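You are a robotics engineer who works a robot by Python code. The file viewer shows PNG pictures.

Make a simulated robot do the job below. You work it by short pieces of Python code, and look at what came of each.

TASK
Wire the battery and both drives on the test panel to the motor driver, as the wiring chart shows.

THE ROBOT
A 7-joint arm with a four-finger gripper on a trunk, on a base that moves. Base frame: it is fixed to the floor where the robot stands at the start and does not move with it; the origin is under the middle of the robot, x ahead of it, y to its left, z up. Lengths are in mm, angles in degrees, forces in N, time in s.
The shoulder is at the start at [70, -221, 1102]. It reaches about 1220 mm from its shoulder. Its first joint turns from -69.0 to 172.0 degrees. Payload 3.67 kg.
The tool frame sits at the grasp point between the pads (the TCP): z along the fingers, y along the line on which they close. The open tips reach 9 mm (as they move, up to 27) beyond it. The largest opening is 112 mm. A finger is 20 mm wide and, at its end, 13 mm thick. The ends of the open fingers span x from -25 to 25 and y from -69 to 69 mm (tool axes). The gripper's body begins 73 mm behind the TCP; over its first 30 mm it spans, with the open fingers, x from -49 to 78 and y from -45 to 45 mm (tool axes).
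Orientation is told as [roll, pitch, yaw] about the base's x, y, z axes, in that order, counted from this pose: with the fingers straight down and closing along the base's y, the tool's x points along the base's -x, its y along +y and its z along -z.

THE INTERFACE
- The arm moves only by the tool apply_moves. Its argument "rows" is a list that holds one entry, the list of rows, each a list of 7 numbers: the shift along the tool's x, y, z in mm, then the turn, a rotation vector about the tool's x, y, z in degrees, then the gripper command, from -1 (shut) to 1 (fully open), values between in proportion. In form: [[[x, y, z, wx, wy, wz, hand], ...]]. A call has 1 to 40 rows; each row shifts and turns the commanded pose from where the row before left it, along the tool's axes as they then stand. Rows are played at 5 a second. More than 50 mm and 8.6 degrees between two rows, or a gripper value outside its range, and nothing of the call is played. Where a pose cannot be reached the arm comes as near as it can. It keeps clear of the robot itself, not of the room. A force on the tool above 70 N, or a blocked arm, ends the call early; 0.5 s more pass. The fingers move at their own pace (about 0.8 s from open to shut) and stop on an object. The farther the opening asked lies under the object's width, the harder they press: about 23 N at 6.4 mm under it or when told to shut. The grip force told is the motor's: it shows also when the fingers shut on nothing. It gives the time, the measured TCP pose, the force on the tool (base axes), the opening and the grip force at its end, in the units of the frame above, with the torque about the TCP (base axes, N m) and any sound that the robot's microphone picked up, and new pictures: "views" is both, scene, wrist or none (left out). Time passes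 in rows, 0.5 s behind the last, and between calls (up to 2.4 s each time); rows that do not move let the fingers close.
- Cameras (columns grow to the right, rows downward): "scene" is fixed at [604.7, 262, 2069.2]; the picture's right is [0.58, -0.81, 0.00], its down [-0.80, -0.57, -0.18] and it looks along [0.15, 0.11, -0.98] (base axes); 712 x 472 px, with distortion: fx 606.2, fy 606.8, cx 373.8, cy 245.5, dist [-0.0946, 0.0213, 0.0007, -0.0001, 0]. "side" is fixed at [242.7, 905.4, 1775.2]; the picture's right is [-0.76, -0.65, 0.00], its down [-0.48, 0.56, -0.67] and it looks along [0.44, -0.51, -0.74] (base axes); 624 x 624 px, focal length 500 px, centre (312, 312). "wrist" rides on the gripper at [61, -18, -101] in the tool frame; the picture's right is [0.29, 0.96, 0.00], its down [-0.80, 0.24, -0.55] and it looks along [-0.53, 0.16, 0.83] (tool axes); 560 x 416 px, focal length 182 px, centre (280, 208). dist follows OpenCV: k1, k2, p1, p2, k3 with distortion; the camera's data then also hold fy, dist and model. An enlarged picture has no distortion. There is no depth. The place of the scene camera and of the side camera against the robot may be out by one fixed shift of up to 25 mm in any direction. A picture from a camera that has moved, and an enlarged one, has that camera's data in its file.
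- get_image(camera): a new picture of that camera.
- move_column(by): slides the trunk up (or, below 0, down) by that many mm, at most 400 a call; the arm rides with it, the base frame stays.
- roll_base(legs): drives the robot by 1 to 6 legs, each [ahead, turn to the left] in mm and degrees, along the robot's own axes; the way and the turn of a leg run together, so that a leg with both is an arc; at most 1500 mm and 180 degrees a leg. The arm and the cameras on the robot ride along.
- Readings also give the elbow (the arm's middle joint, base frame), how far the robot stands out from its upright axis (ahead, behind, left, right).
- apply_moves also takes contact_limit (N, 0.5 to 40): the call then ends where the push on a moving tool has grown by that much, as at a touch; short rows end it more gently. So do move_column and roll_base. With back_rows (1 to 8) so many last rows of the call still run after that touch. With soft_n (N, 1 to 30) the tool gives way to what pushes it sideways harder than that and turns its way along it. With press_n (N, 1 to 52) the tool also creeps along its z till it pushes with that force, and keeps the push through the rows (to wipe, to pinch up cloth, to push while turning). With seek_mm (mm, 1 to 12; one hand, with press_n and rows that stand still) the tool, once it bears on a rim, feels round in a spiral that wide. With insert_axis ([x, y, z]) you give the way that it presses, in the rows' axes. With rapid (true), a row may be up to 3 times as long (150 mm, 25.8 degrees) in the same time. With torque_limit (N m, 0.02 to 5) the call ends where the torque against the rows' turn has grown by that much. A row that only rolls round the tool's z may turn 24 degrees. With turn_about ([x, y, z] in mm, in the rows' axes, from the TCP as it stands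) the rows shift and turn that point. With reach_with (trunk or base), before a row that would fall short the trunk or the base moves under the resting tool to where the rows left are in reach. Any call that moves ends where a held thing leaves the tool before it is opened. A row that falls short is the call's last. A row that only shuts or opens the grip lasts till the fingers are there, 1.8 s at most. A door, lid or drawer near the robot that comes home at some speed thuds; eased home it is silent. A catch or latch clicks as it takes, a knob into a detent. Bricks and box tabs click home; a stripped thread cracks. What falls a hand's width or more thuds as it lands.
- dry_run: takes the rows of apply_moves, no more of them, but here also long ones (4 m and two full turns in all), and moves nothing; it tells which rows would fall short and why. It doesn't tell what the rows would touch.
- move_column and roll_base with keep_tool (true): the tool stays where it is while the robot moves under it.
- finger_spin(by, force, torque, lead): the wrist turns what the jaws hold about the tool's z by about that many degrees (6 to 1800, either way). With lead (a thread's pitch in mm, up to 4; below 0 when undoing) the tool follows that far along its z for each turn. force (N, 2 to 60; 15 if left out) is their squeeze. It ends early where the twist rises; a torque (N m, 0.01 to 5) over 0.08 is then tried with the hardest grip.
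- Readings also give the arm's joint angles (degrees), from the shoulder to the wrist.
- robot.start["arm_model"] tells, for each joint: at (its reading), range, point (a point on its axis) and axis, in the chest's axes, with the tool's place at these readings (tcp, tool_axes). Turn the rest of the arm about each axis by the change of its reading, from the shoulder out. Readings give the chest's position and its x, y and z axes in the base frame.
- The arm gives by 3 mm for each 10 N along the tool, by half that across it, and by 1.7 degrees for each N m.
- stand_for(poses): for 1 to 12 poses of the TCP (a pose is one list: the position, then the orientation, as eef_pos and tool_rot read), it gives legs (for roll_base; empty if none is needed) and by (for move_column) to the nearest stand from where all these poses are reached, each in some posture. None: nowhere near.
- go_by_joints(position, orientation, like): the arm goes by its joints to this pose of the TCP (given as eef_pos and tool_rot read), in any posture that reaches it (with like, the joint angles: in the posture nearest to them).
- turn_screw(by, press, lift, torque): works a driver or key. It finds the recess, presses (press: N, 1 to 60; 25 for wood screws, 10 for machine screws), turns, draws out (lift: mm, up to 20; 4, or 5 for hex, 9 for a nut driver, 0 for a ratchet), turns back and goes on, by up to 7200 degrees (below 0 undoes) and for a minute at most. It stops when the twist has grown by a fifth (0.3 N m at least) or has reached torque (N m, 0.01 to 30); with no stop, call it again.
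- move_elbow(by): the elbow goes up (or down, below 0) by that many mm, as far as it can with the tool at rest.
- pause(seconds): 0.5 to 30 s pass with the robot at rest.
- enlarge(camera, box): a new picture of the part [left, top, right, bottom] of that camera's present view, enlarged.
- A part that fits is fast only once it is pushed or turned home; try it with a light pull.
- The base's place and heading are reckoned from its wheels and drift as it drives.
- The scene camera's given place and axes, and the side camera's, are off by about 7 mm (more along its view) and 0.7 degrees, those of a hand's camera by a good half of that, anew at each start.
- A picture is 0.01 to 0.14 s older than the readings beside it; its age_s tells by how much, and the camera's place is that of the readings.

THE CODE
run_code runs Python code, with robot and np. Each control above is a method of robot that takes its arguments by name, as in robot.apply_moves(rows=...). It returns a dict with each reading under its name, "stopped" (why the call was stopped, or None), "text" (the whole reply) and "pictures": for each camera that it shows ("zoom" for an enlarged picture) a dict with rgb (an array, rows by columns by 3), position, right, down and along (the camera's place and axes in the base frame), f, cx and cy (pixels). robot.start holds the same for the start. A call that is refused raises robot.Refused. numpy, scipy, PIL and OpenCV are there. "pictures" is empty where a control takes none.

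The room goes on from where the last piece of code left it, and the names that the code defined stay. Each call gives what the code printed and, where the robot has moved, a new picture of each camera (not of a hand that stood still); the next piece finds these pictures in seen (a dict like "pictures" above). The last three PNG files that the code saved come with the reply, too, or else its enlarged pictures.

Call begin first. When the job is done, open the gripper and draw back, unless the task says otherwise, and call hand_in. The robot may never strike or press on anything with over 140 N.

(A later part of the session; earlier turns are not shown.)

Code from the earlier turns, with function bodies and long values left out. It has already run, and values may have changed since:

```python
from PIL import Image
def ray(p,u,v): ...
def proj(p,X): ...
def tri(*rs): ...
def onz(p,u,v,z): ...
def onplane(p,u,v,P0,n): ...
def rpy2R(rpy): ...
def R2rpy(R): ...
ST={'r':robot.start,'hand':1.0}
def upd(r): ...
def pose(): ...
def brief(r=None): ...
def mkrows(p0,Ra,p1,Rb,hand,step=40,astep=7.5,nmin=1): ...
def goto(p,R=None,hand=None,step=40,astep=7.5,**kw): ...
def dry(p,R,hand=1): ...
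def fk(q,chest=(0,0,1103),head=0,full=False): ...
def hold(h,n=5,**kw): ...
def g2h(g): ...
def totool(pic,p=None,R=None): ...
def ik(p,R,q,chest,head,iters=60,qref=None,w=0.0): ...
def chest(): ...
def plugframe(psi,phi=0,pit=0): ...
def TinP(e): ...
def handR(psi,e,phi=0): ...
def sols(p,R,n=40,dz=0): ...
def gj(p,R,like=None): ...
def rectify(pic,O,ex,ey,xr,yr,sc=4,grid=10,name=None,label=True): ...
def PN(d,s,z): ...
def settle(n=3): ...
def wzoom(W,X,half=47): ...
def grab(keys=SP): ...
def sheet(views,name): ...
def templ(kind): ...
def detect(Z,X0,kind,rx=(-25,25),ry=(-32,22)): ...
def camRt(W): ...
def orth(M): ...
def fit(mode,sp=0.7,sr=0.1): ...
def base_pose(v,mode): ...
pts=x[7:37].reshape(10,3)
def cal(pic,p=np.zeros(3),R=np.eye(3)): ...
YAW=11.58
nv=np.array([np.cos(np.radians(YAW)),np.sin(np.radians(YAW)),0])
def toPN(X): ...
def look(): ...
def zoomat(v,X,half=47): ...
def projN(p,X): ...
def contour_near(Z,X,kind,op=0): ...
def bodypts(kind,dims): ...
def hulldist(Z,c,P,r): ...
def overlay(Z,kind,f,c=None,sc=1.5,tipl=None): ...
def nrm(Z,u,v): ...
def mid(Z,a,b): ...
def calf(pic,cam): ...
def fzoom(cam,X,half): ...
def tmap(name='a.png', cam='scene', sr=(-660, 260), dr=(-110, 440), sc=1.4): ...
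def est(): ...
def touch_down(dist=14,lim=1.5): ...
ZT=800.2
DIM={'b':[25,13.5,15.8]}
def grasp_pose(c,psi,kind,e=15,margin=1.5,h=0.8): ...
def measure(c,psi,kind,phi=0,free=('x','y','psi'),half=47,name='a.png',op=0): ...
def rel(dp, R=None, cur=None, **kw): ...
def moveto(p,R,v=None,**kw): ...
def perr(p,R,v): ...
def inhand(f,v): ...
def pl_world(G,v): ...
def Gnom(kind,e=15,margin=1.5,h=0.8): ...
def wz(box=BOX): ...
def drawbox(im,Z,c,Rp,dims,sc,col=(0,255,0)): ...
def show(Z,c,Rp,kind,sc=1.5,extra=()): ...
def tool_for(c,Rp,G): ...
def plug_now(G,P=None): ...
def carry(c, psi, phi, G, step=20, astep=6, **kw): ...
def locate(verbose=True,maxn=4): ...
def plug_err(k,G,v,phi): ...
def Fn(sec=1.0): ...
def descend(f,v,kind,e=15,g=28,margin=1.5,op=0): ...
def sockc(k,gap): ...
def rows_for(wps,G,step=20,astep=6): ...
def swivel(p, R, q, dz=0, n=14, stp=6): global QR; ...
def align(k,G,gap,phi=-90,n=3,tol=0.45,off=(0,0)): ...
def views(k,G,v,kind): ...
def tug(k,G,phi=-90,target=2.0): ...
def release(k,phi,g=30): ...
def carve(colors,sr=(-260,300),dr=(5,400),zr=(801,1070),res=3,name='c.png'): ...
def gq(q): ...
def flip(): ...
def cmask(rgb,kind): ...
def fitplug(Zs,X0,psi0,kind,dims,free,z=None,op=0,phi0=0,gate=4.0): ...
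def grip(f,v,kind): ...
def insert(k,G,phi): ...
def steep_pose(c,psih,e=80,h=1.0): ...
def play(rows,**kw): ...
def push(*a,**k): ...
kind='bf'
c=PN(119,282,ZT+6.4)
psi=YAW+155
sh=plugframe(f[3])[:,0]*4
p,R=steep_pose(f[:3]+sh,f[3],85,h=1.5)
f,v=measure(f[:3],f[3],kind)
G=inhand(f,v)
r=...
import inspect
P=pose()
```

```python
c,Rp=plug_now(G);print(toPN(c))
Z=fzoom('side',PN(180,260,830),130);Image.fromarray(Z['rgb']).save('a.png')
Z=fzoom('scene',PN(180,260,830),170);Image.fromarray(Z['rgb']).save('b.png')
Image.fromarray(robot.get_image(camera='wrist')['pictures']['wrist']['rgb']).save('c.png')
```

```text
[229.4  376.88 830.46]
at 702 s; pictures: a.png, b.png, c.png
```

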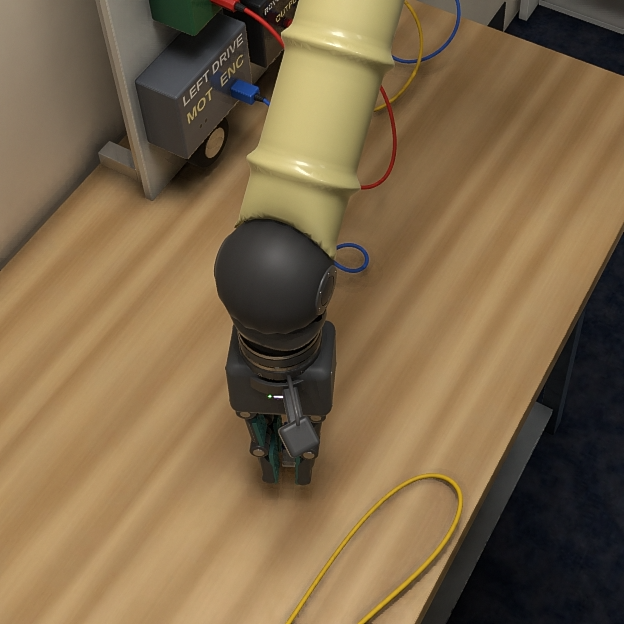

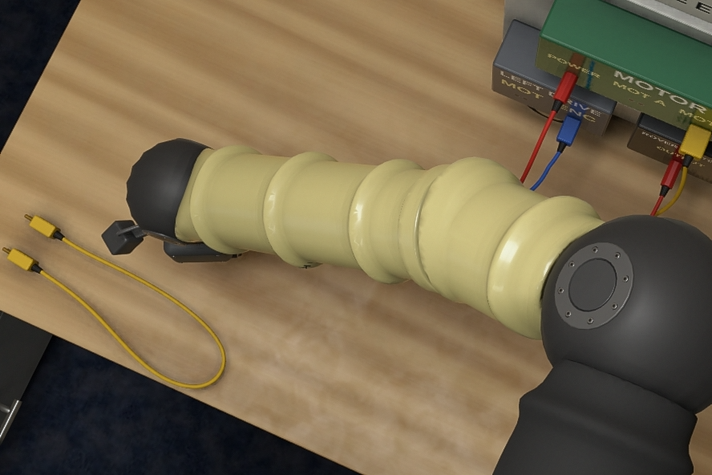

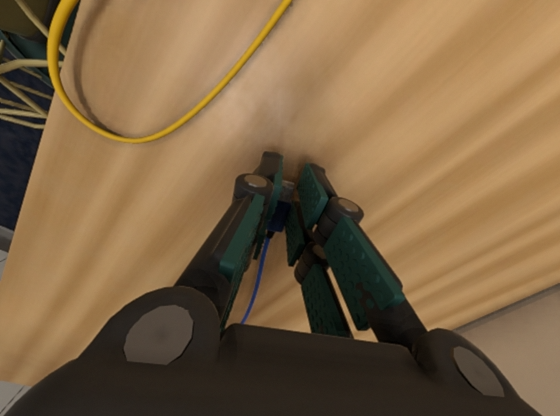

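```python
ST['okstop']=True
c,Rp=plug_now(G)
r=rel(PN(215,430,835)-c,step=5,contact_limit=2.5)
ST['okstop']=False
brief()
c,Rp=plug_now(G);print(toPN(c))
Z=fzoom('side',PN(180,260,830),130);Image.fromarray(Z['rgb']).save('a.png')
```

```text
t 705.2 pos [620.3, 645.4, 859.9] rot [0.4, 4.8, -52.7] F [-0.2, -0.8, -0.7] T [0.0, 0.01, -0.01] gap 16.3 gf 23.1 q [91.5, -1.4, 51.5, 94.4, 90.2, 46.8, -21.5] stop None
[215.87 430.41 835.49]
at 705 s; pictures: scene, wrist, side, a.png
```

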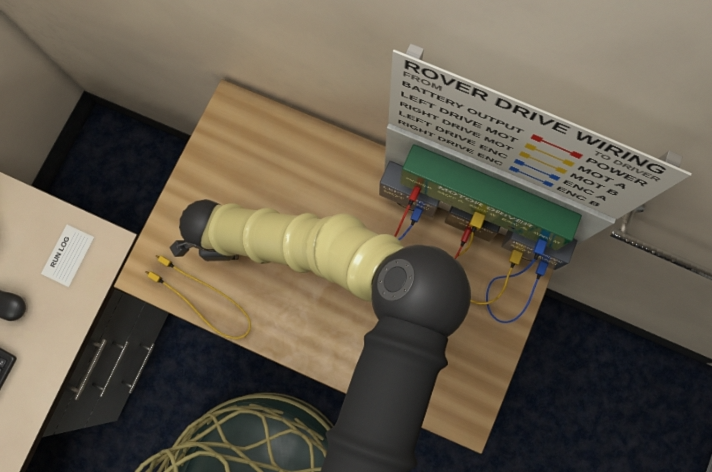

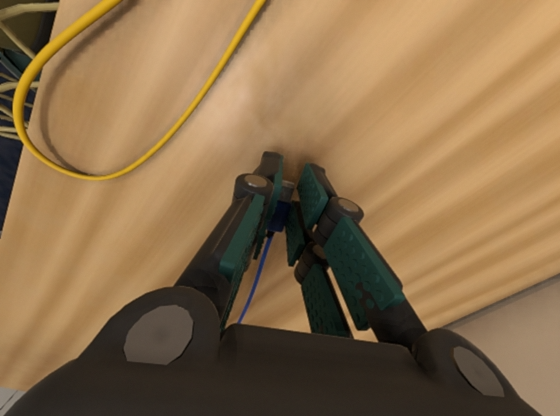

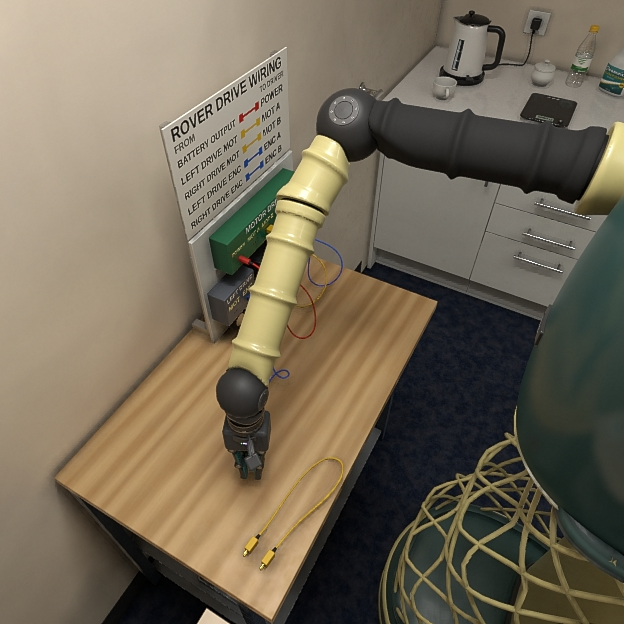

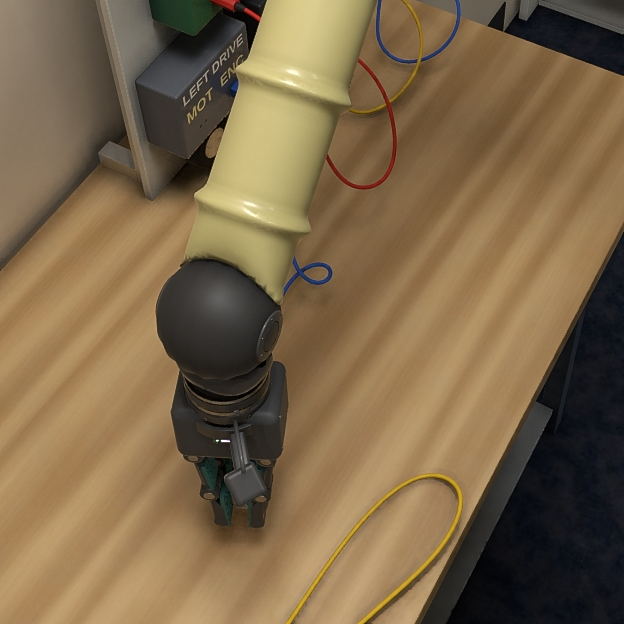

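```python
c,Rp=plug_now(G);print(toPN(c),np.degrees(np.arctan2(Rp[1,0],Rp[0,0]))-YAW,Rp[2])
rows=rows_for([(PN(222,400,ZT+22),YAW+100,0),(PN(225,395,ZT+12),YAW+88,0)],G,step=6,astep=3)
print(robot.dry_run(rows=[rows])['text'][:300])
play(rows,contact_limit=4)
brief()
c,Rp=plug_now(G);print(toPN(c))
Z=fzoom('side',PN(180,260,830),130);Image.fromarray(Z['rgb']).save('a.png')
```

```text
[215.87 430.41 835.49] 115.34226892958999 [-0. -0.  1.]
every row is in reach
t 707.8 pos [625.8, 611.7, 838.5] rot [0.2, 5.1, -80.0] F [0.0, 0.1, 0.6] T [-0.01, 0.0, 0.0] gap 16.3 gf 23.1 q [90.7, 0.7, 48.7, 96.7, 83.6, 43.9, 9.9] stop None
[225.19 394.85 814.  ]
at 708 s; pictures: scene, wrist, side, a.png
```

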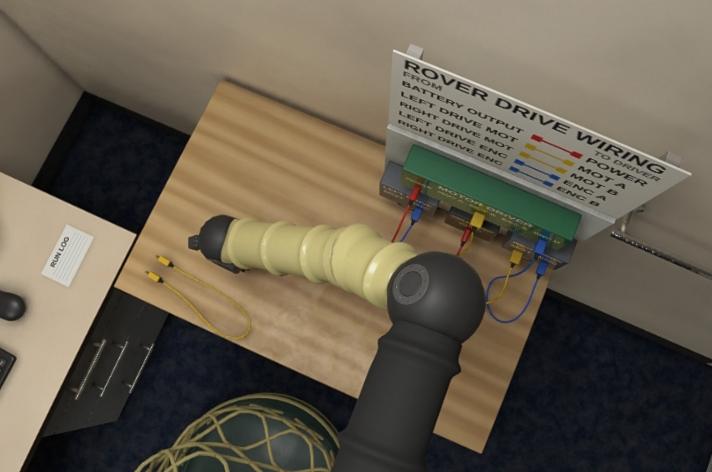

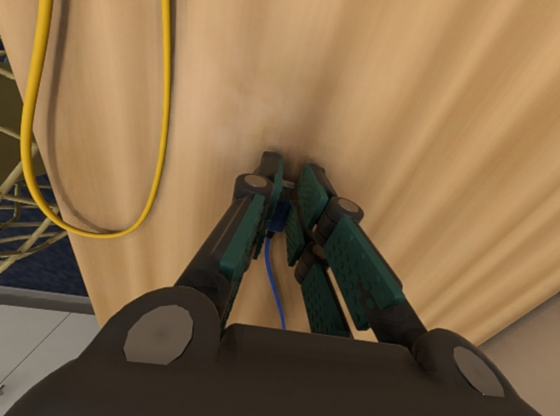

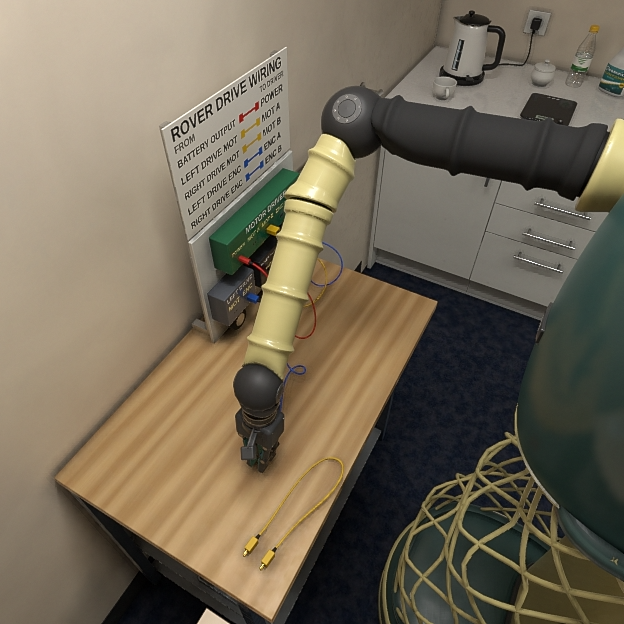

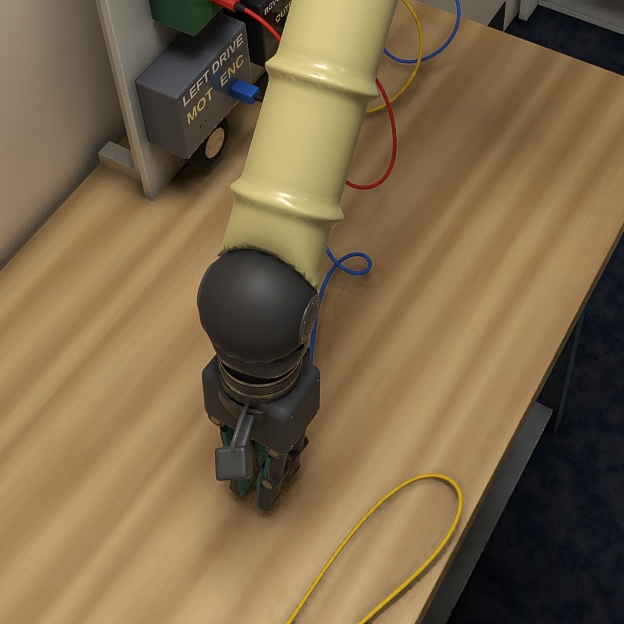

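```python
c,Rp=plug_now(G)
ST['okstop']=True; rel([0,0,ZT+6.8-c[2]],step=1,contact_limit=2.5); ST['okstop']=False
brief();c,Rp=plug_now(G);print(toPN(c))
hold(g2h(34),4)
rel([0,0,60],step=12)
brief()
Z=fzoom('side',PN(180,280,830),130);Image.fromarray(Z['rgb']).save('a.png')
CB=c.copy()
```

```text
STOPPED stopped in row 7: the force on the tool changed by as much as was asked; the commanded pos
t 710.6 pos [626.2, 612.9, 832.8] rot [0.2, 5.1, -79.9] F [-0.7, 0.0, -0.3] T [-0.02, 0.02, 0.01] gap 16.3 gf 22.7 q [90.3, 0.6, 48.4, 96.4, 83.3, 43.7, 9.9] stop stopped in row 7: the force on the tool changed by as much as was asked; the commanded pose now lies on the row's line, as far along as the tool got
[224.53 395.95 808.3 ]
t 713.2 pos [626.3, 612.1, 895.1] rot [0.2, 5.1, -79.9] F [0.4, 0.7, -0.6] T [0.05, -0.01, 0.02] gap 33.9 gf 0.1 q [95.2, 2.2, 51.0, 100.8, 86.5, 46.0, 9.6] stop None
at 713 s; pictures: scene, wrist, side, a.png
```

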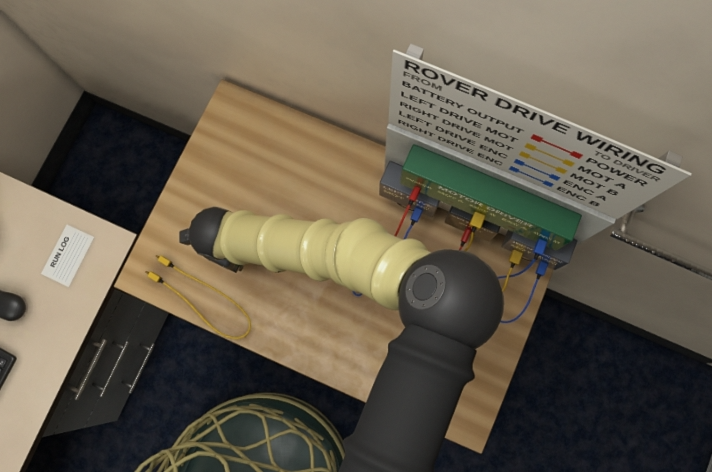

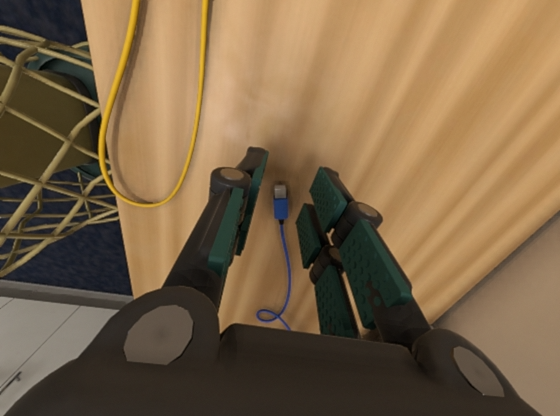

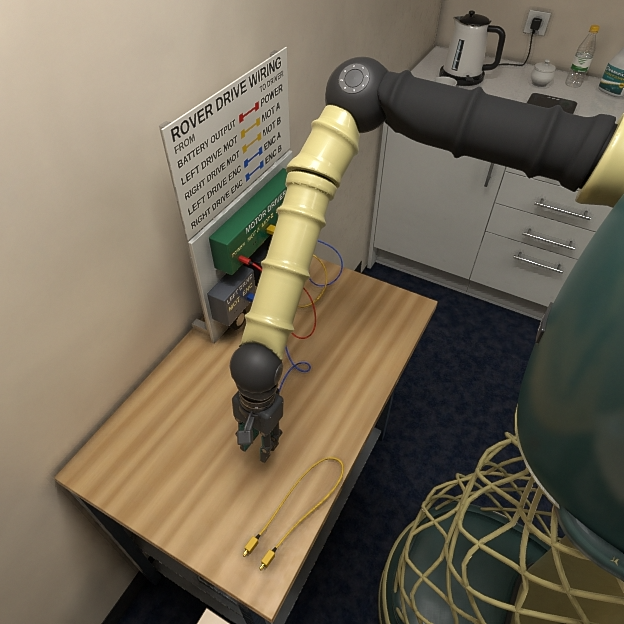

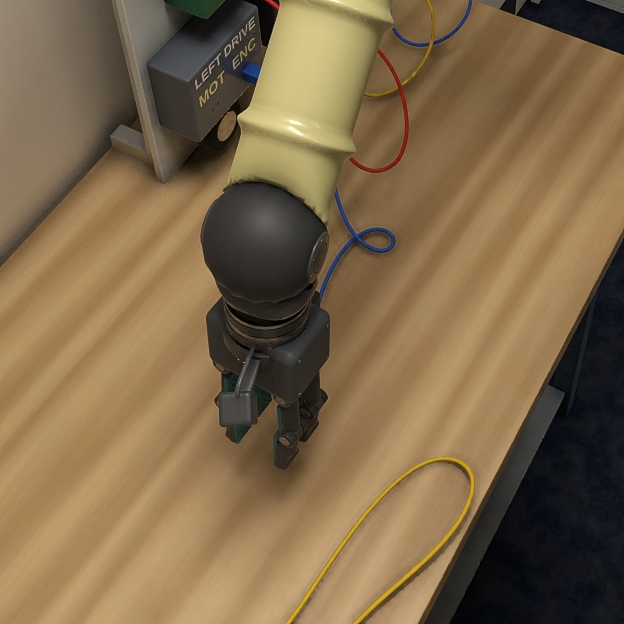

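```python
c0=CB.copy();c0[2]=ZT+DIM['bf'][2]/2
print(DIM['bf'])
f,v=measure(c0,YAW+88,'bf',half=35)
print(toPN(f[:3]),f[3]-YAW)
p,R=grasp_pose(f[:3],f[3],'bf')
print(toPN(p))
p0,R0=pose()
rows=mkrows(p0,R0,p+[0,0,70],handR(f[3],30,0),ST['hand'],20,6)+mkrows(p+[0,0,70],handR(f[3],30,0),p+[0,0,30],R,ST['hand'],20,6)
print(len(rows),robot.dry_run(rows=[rows])['text'][:400])
for s in sols(p,R,30,0)[:8]:print(s)
```

```text
[25, 15.5, 12.8]
plug [633.09 596.37 806.6  118.31   0.     0.  ] err 0.05
[220.34 395.22 806.6 ] 106.72684747120101
[214.33 375.22 831.96]
13 every row is in reach
(np.float64(51.785645027844225), array([ 51.82,  28.79,  86.02,  84.93, -29.65, -40.92,  71.33]), array([ 608.44,  -21.77, 1099.02]))
(np.float64(50.87345637824404), array([ 58.39,  27.87,  76.05,  84.93, -16.2 , -38.46,  62.23]), array([ 637.01,   -9.28, 1136.4 ]))
(np.float64(40.38014442290624), array([ 38.26,  27.45, 106.62,  84.93, -52.71, -49.51,  85.09]), array([ 541.26,  -25.14, 1024.99]))
(np.float64(20.551658853313455), array([ 25.99,  21.87, 126.45,  84.94, 109.1 ,  61.38, -87.2 ]), array([466.24,   3.06, 959.39]))
(np.float64(11.602452366138323), array([ 21.02,  17.81, 135.4 ,  84.95, 101.44,  67.82, -85.26]), array([429.54,  28.19, 933.33]))
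(np.float64(0.0), array([  58.49,   27.85,   75.9 ,   84.94,  164.  ,   38.43, -117.92]), array([ 637.44,   -9.03, 1137.01]))
(np.float64(0.0), array([ 90.07, -23.  ,  -9.22,  84.94,  95.19, -83.72,   6.08]), array([ 635.9 ,  408.03, 1357.92]))
at 714 s; pictures: scene, wrist, side, a.png
```

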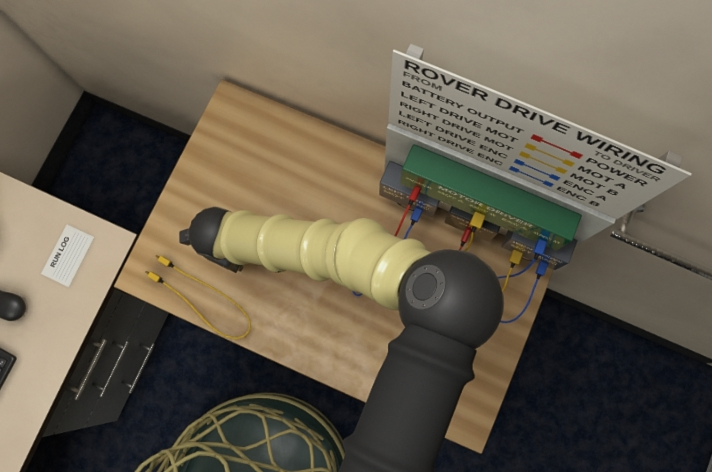

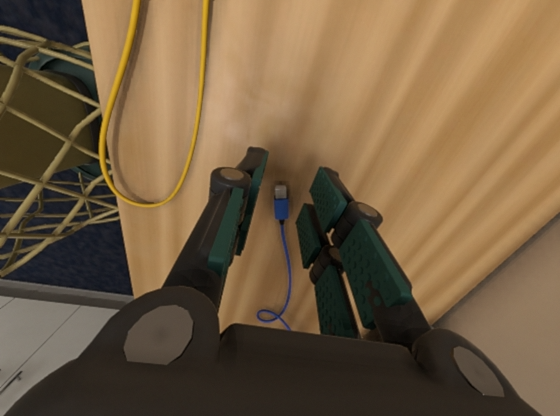

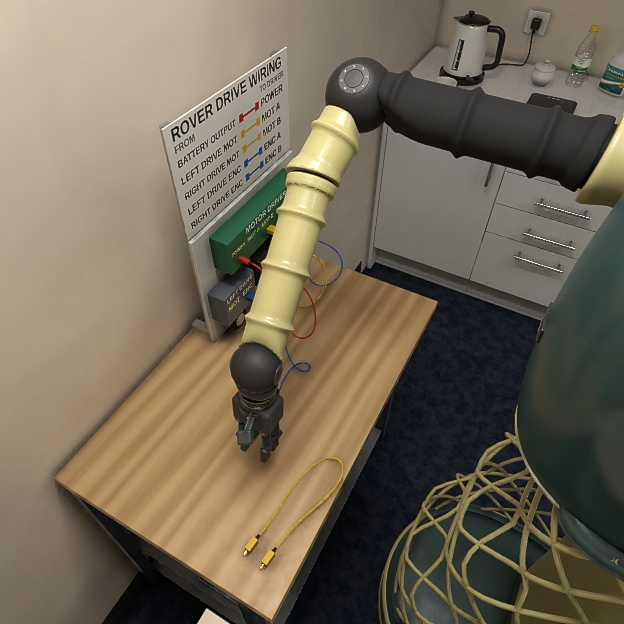

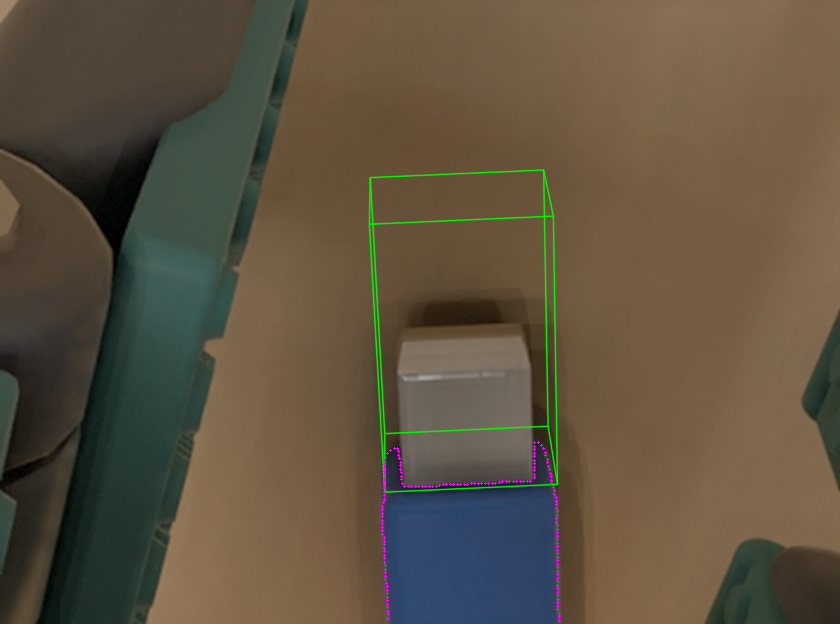

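```python
c0=f[:3]-plugframe(f[3])[:,0]*27
f,v=measure(c0,f[3],'bf',half=35)
print(toPN(f[:3]),f[3]-YAW)
W=v['Wc']
Image.fromarray(robot.enlarge(camera='wrist',box=[200,160,400,350])['pictures']['zoom']['rgb']).save('b.png')
def onz(C,uv,z):
    d=C['along']+C['right']*(uv[0]-C['cx'])/C['f']+C['down']*(uv[1]-C['cy'])/C['f'];d=np.array(d,float);p=np.array(C['position'],float)
    return p+d*(z-p[2])/d[2]
for uv in [(281,222),(286,255),(289,285),(280,315),(258,315)]: print(toPN(onz(W,uv,ZT+4)))
```

```text
plug [642.62 570.6  806.6   94.16   0.     0.  ] err 0.06
[216.17 368.05 806.6 ] 82.58494281718542
[235.85 350.75 804.2 ]
[237.87 298.95 804.2 ]
[242.37 241.55 804.2 ]
[267.46 173.95 804.2 ]
[303.06 180.8  804.2 ]
at 714 s; pictures: scene, wrist, side, a.png, b.png
```

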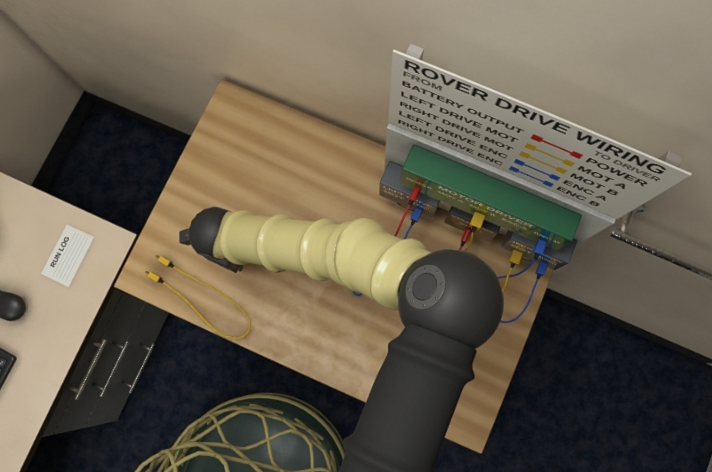

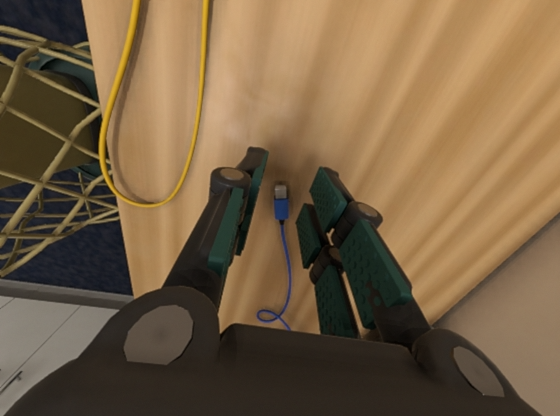

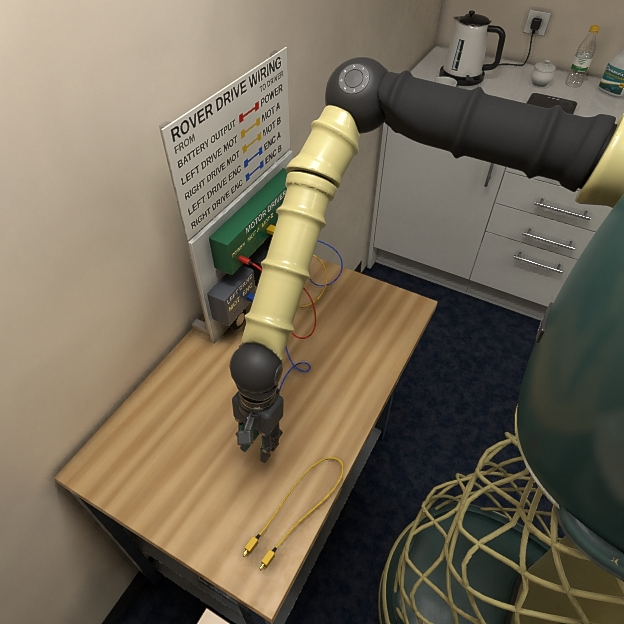

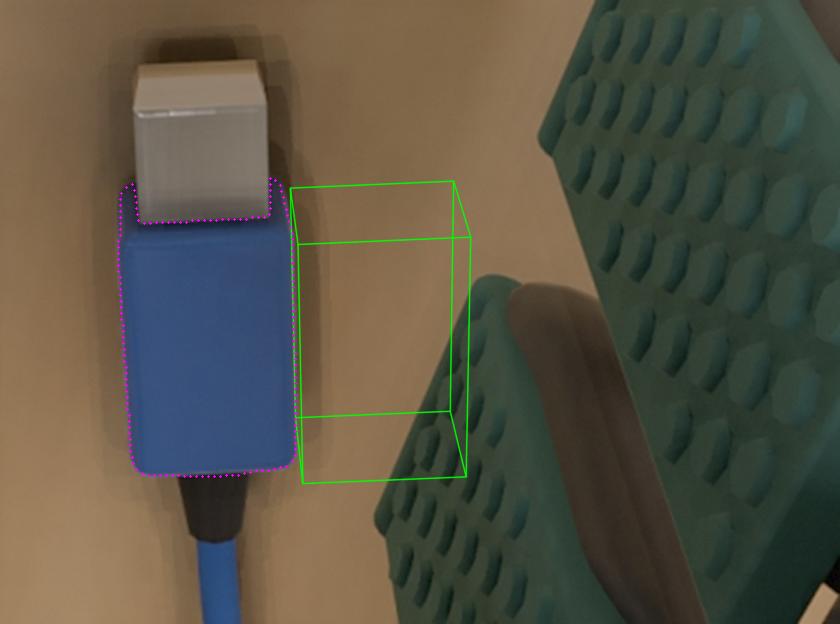

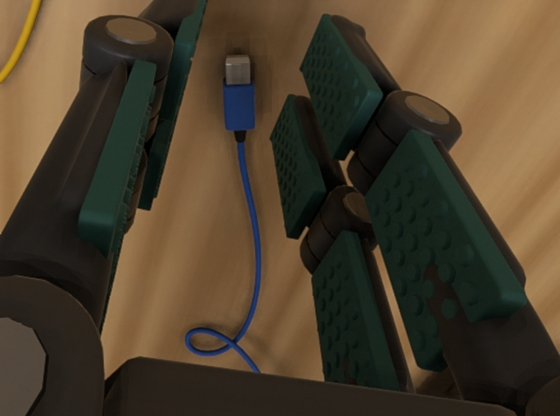

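```python
c0=PN(232,369,806.6)
f,v=measure(c0,YAW+84,'bf',half=35)
print(toPN(f[:3]),f[3]-YAW)
p,R=grasp_pose(f[:3],f[3],'bf')
p0,R0=pose()
rows=mkrows(p0,R0,p+[0,0,80],handR(f[3],35,0),ST['hand'],20,6)+mkrows(p+[0,0,80],handR(f[3],35,0),p+[0,0,45],R,ST['hand'],20,6)
t=robot.dry_run(rows=[rows])['text'];print(len(rows),t[:400])
assert abs(f[3]-YAW-84)<8 and 'every row' in t
play(rows,contact_limit=6)
brief();print(ST['r'].get('elbow'))
```

```text
plug [626.09 570.22 806.6   94.23   0.     0.  ] err 0.15
[232.45 371.   806.6 ] 82.64733902635228
19 every row is in reach
t 719.8 pos [688.6, 604.1, 881.4] rot [1.2, 70.0, -4.8] F [-0.3, 0.4, -0.7] T [0.0, -0.02, -0.01] gap 33.9 gf 0.0 q [64.2, 3.6, 81.1, 49.4, 138.4, 100.2, -120.9] stop None
[660.5, 212.6, 1165.0]
at 720 s; pictures: scene, wrist, side, a.png
```

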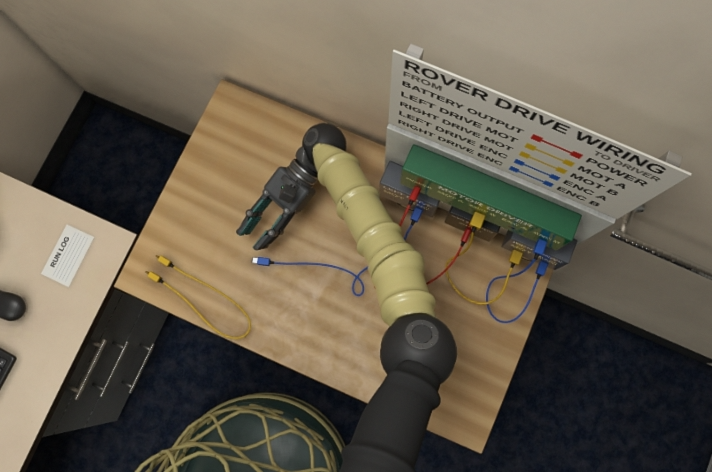

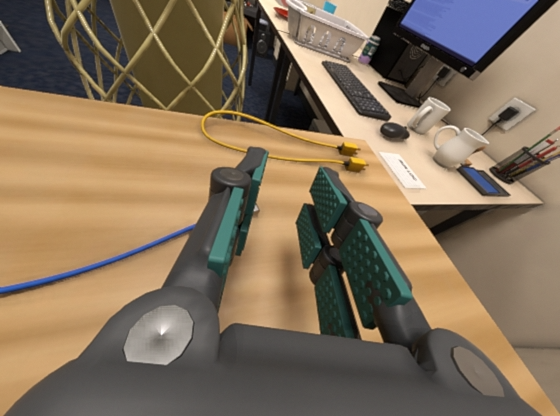

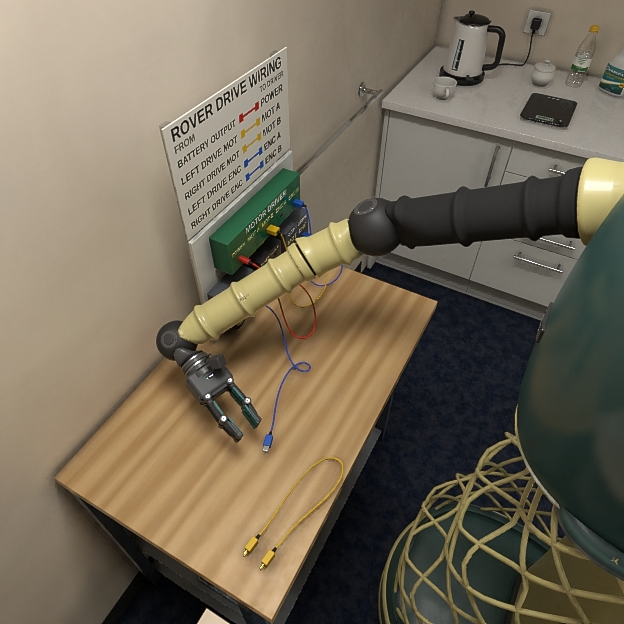

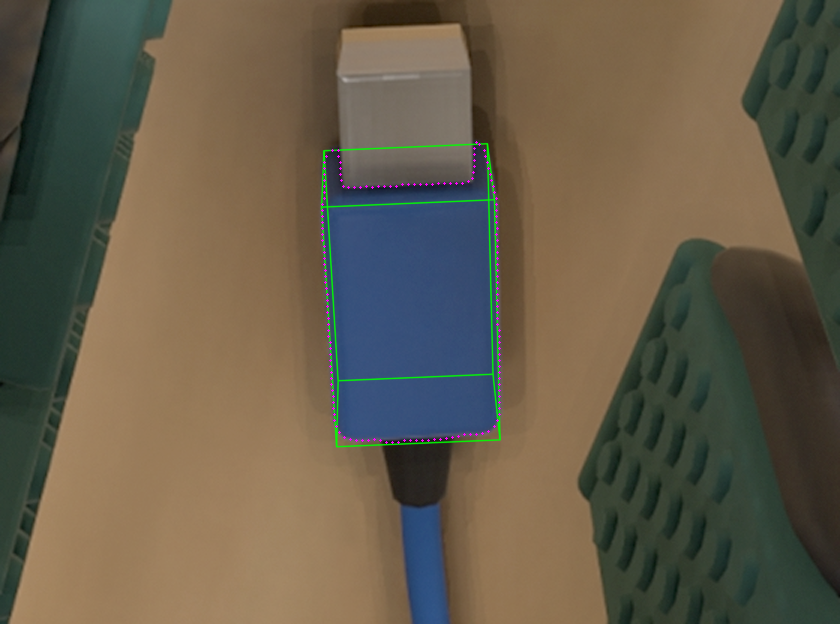

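```python
import types
def uses(name):
    out=[]
    for k,fn in list(globals().items()):
        if isinstance(fn,types.FunctionType) and name in fn.__code__.co_names: out.append(k)
    return out
for nm in ['R0','p0','W','c0','CB','P','Z','t','rows','c','Rp','r','s','fn','uv','p','R','f','v']: print(nm,uses(nm))
print(R0)
print(ST['r']['text'])
```

```text
R0 ['rpy2R', 'R2rpy']
p0 []
W []
c0 []
CB []
P []
Z []
t []
rows []
c []
Rp []
r []
s []
fn []
uv []
p []
R []
f []
v []
[[ 0.94  0.34  0.07]
 [ 0.33 -0.94  0.11]
 [ 0.11 -0.08 -0.99]]
time: 719.8
eef_pos: [688.6, 604.1, 881.4]
tool_rot: [1.2, 70.0, -4.8]
wrist_force: [-0.3, 0.4, -0.7]
ft_torque: [0.0, -0.02, -0.01]
finger_gap: 33.9
gripper_force: 0.0
joint angles: [64.2, 3.6, 81.1, 49.4, 138.4, 100.2, -120.9]
elbow: [660.5, 212.6, 1165.0]
joints allow a turn about the tool's z of: [300.0, -50.0]
trunk travel left (down, up): [-843.0, -3.0]
robot x, y, heading: [93.7, 320.7, 11.2]
stands out: [899.0, 280.0, 300.0, 308.0]
chest position: [91.0, 323.5, 1393.3]
chest axes: [[0.9811, 0.1935, -0.0002], [-0.1935, 0.9811, 0.0004], [0.0003, -0.0004, 1.0]]
at 720 s; pictures: none, as the robot has not moved
```

```python
R0=np.diag([-1.,1.,-1.])
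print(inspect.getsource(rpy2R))
pp,RR=pose();ch,hd=chest()
q=np.array(ST['r']['joint_angles']) if 'joint_angles' in ST['r'] else None
print(ST['r'].keys())
pf,Rf,pts,axs=fk(q,ch,hd,True)
print(pp,pf);print(RR,Rf)
for i,x in enumerate(pts):print(i,toPN(x))
Z=fzoom('side',PN(0,280,930),110);Image.fromarray(Z['rgb']).save('a.png')
Z=fzoom('scene',PN(0,280,930),110);Image.fromarray(Z['rgb']).save('b.png')
```

```text
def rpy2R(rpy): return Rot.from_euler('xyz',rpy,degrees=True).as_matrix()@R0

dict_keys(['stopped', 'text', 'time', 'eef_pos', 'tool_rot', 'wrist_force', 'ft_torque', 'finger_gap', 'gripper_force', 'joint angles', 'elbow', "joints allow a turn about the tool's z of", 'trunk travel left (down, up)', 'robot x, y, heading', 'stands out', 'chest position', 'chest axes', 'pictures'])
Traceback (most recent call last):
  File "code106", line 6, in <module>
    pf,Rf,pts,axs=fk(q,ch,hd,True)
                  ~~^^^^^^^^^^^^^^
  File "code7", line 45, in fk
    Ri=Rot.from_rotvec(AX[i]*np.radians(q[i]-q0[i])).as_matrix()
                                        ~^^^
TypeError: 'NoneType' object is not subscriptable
at 720 s; pictures: none, as the robot has not moved
```

```python
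qq=np.array(ST['r']['joint angles'])
pf,Rf,pts,axs=fk(qq,ch,hd,True)
print(pp,pf);print(RR,Rf)
for i,x in enumerate(pts):print(i,toPN(x))
Z=fzoom('side',PN(0,280,930),110);Image.fromarray(Z['rgb']).save('a.png')
Z=fzoom('scene',PN(0,280,930),110);Image.fromarray(Z['rgb']).save('b.png')
```

```text
[688.6 604.1 881.4] [688.   603.73 880.96]
[[-0.34  0.1  -0.93]
 [ 0.03  0.99  0.1 ]
 [ 0.94  0.01 -0.34]] [[-0.34  0.11 -0.93]
 [ 0.03  0.99  0.1 ]
 [ 0.94  0.01 -0.34]]
0 [ 737.17  100.45 1393.4 ]
1 [ 737.67   15.16 1393.41]
2 [ 597.61    4.38 1325.72]
3 [ 270.79   15.39 1161.55]
4 [ 156.57   98.1  1090.57]
5 [-32.99 327.79 957.05]
6 [ 16.19 343.57 938.16]
at 720 s; pictures: a.png, b.png
```

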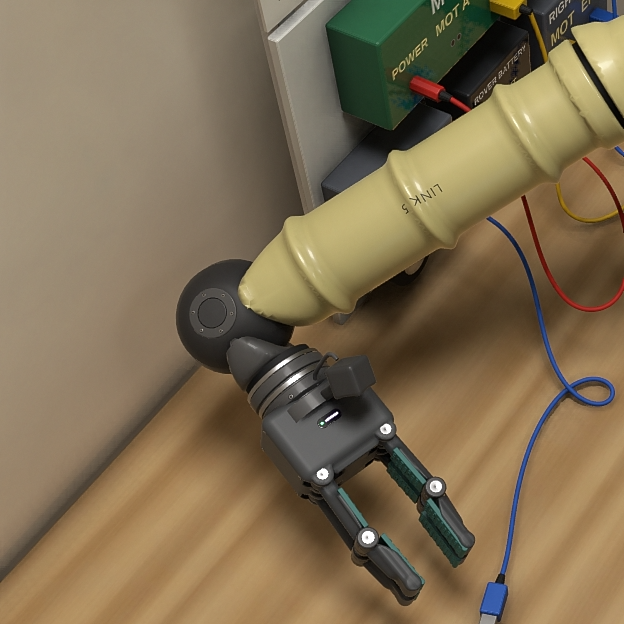

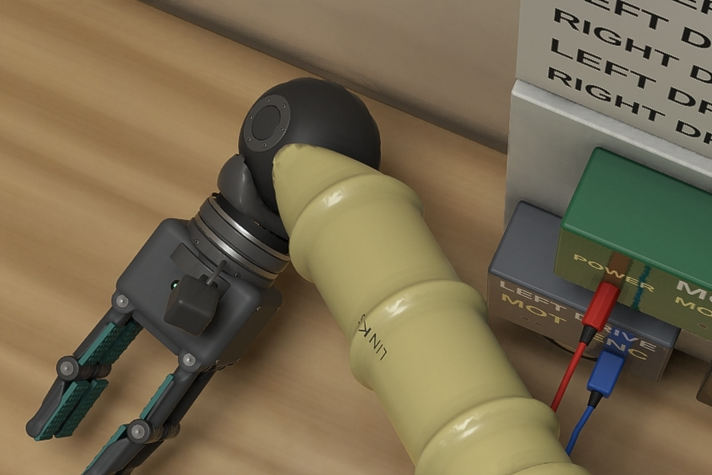

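```python
def armpts():
    ch,hd=chest();pf,Rf,pts,axs=fk(np.array(ST['r']['joint angles']),ch,hd,True)
    print('elbow',toPN(pts[3]).round(),'wrist',toPN(pts[5]).round(),'tcp',toPN(pf).round());return pts
pp,RR=pose()
psi_now=np.degrees(np.arctan2(RR[1,2],RR[0,2]));print(psi_now)
goto(pp-nv*30+[0,0,15],handR(psi_now,35,0),step=10,astep=4,contact_limit=6);armpts();brief()
pp,RR=pose()
goto(pp-nv*15+[0,0,10],handR(psi_now-15,70,0),step=10,astep=5,contact_limit=6);armpts();brief()
```

```text
173.923011405636
elbow [ 254.  -41. 1208.] wrist [  21.  338. 1023.] tcp [195. 393. 897.]
t 721.6 pos [658.7, 597.8, 897.6] rot [-0.2, 55.3, -6.3] F [0.5, 0.8, 0.2] T [-0.01, -0.01, 0.02] gap 33.9 gf 0.0 q [69.9, 9.8, 77.4, 68.4, 130.9, 85.1, -112.8] stop None
elbow [ 228.  -75. 1327.] wrist [ 148.  350. 1115.] tcp [210. 391. 906.]
t 723.7 pos [644.6, 593.4, 906.2] rot [0.3, 19.7, -21.1] F [-0.6, -0.4, 0.8] T [0.03, 0.0, 0.03] gap 33.9 gf 0.0 q [84.3, 13.2, 65.0, 94.5, 102.6, 56.7, -73.6] stop None
at 724 s; pictures: scene, wrist, side
```

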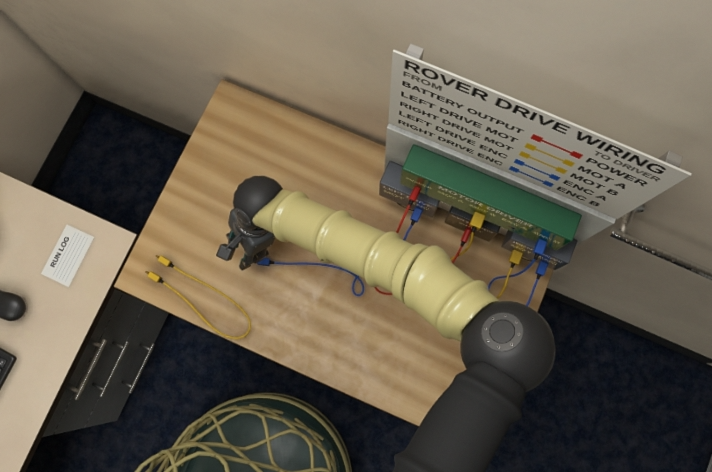

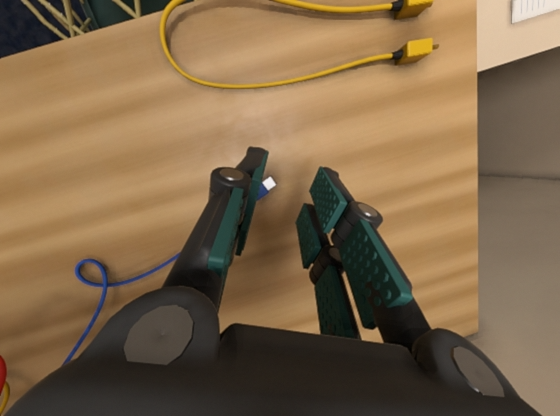

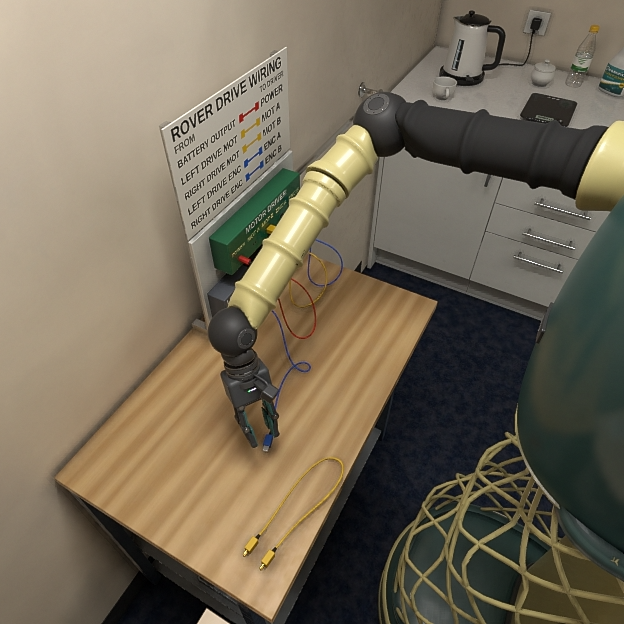

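```python
c0=PN(212.6,369.4,806.6)
pp,RR=steep_pose(c0,YAW+105,70,h=55)
goto(pp,RR,step=10,astep=6,contact_limit=6);armpts();brief()
f,v=measure(c0,YAW+106,'bf',half=35)
print(toPN(f[:3]),f[3]-YAW)
```

```text
elbow [ 234. -107. 1342.] wrist [ 194.  305. 1097.] tcp [214. 377. 888.]
t 725.7 pos [644.1, 577.5, 889.0] rot [0.0, 19.7, -63.1] F [-0.2, -0.5, 0.6] T [0.0, -0.01, 0.05] gap 33.9 gf 0.1 q [86.3, 16.7, 59.4, 102.5, 86.5, 41.4, -20.9] stop None
plug [645.97 573.32 806.6  118.57   0.     0.  ] err 0.11
[212.35 370.05 806.6 ] 106.9938869115536
at 726 s; pictures: scene, wrist, side, a.png
```

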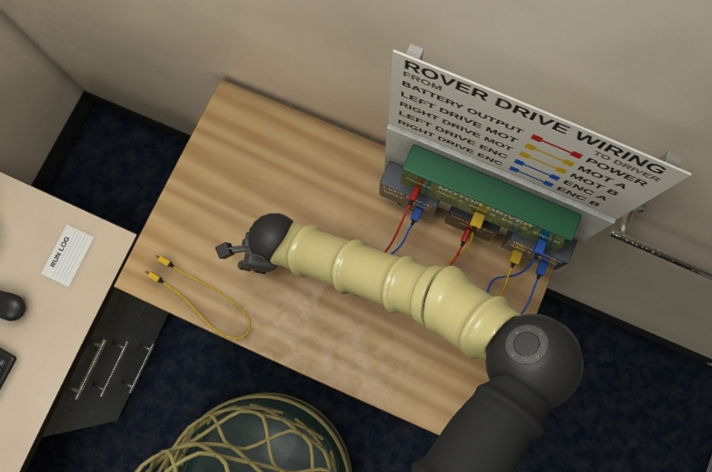

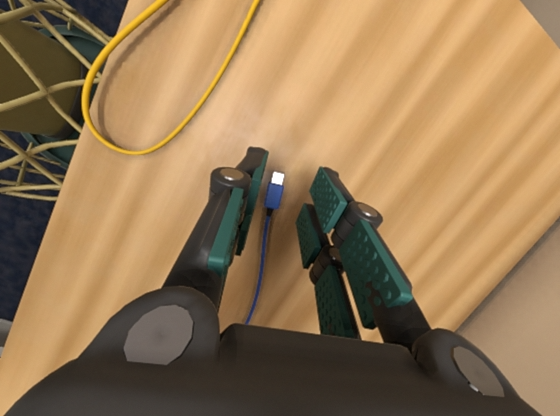

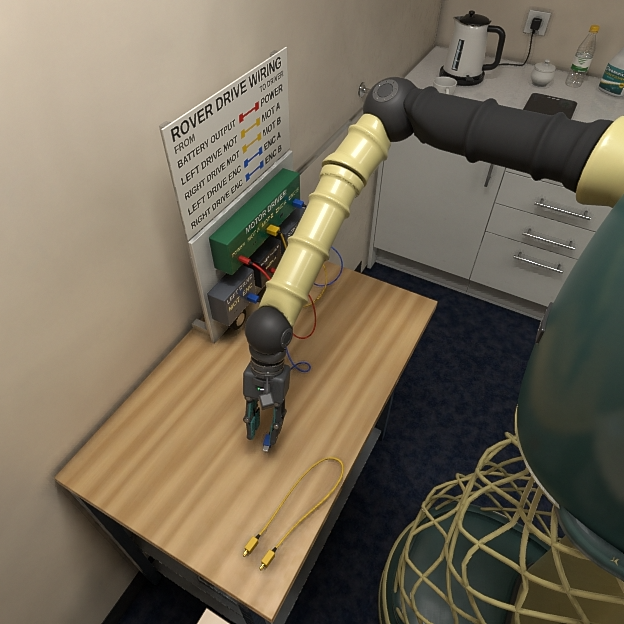

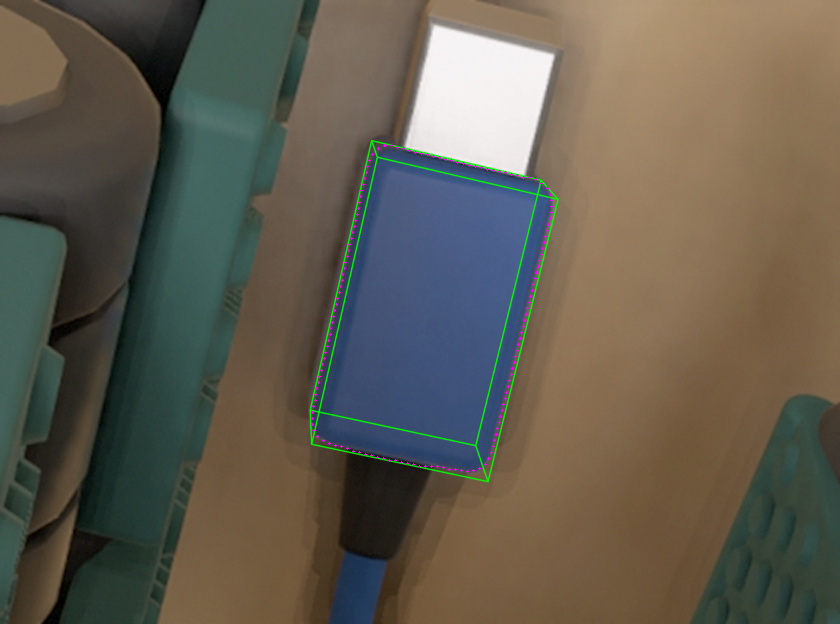

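```python
pp,RR=steep_pose(f[:3],f[3],80,h=10)
moveto(pp,RR,v,step=8,astep=3,contact_limit=4)
f,v=measure(f[:3],f[3],'bf',half=40)
pp,RR=steep_pose(f[:3],f[3],80,h=1.5)
print(perr(pp,RR,v))
moveto(pp,RR,v,step=2,contact_limit=3)
v=look();print(perr(pp,RR,v))
```

```text
plug [646.22 573.14 806.6  118.37   0.     0.  ] err 0.17
(array([-0.49,  1.18, -9.06]), array([-0.28,  0.02,  0.09]))
(array([ 1.4 , -0.49, -0.55]), array([ 0.45, -0.16,  0.08]))
at 731 s; pictures: scene, wrist, side, a.png
```

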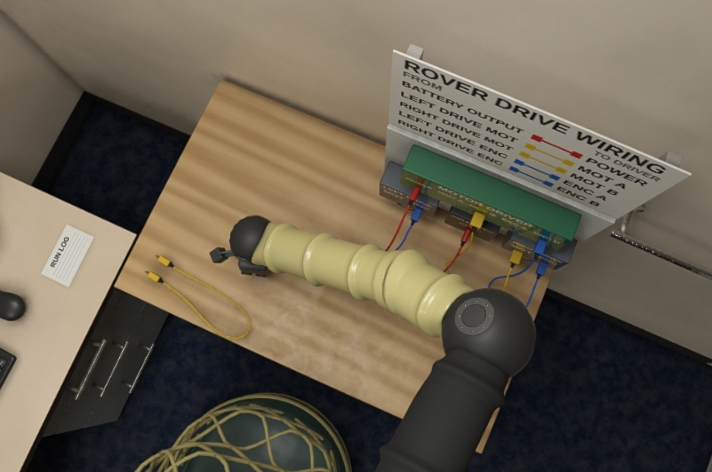

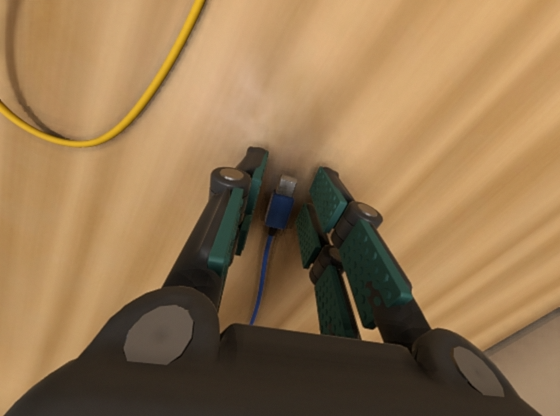

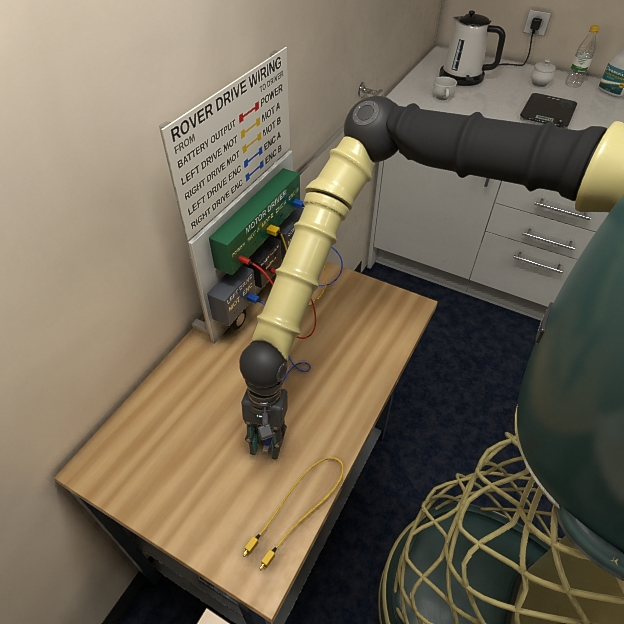

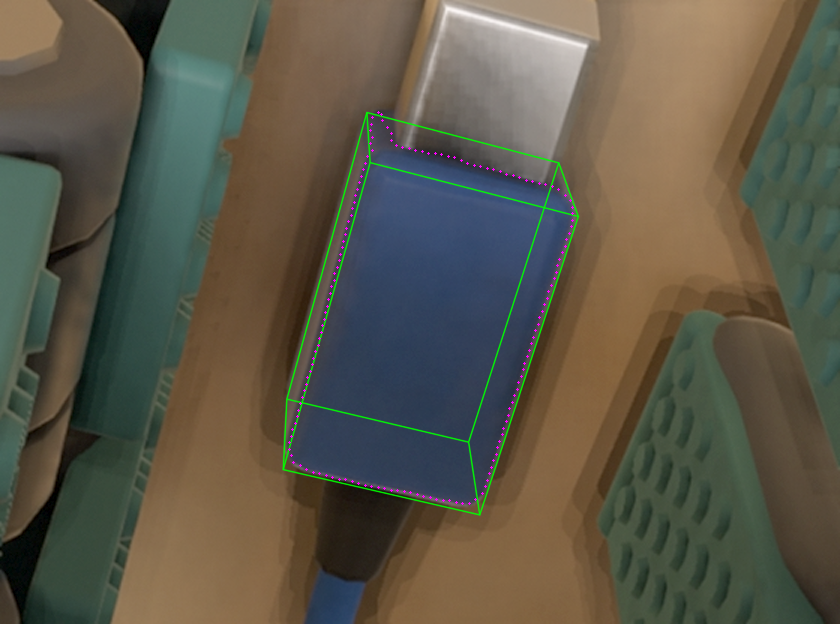

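```python
G=grip(f,v,'bf')
rel([0,0,6],step=3)
rows=rows_for([(PN(205,345,ZT+13),YAW+58,0)],G,step=6,astep=4)
play(rows,contact_limit=4)
c,Rp=plug_now(G)
ST['okstop']=True; rel([0,0,ZT+6.8-c[2]],step=1,contact_limit=2.5); ST['okstop']=False
brief();c,Rp=plug_now(G);print(toPN(c));CB=c.copy()
hold(g2h(34),4)
rel([0,0,45],step=12)
Image.fromarray(robot.enlarge(camera='wrist',box=[180,140,420,350])['pictures']['zoom']['rgb']).save('b.png')
```

```text
t 732.9 pos [640.9, 582.3, 833.6] rot [-0.4, 9.7, -61.8] F [-0.4, -1.0, 0.8] T [-0.01, 0.0, -0.01] gap 16.4 gf 23.2 q [85.2, 9.6, 54.9, 97.4, 82.8, 46.1, -16.7] stop None
t 738.3 pos [663.6, 560.7, 832.6] rot [0.2, 10.1, -110.2] F [0.5, -0.8, 0.9] T [0.02, 0.03, -0.05] gap 16.4 gf 22.7 q [83.4, 13.6, 57.2, 101.1, 67.3, 50.1, 39.7] stop None
[203.73 344.87 806.63]
at 741 s; pictures: scene, wrist, side, b.png
```

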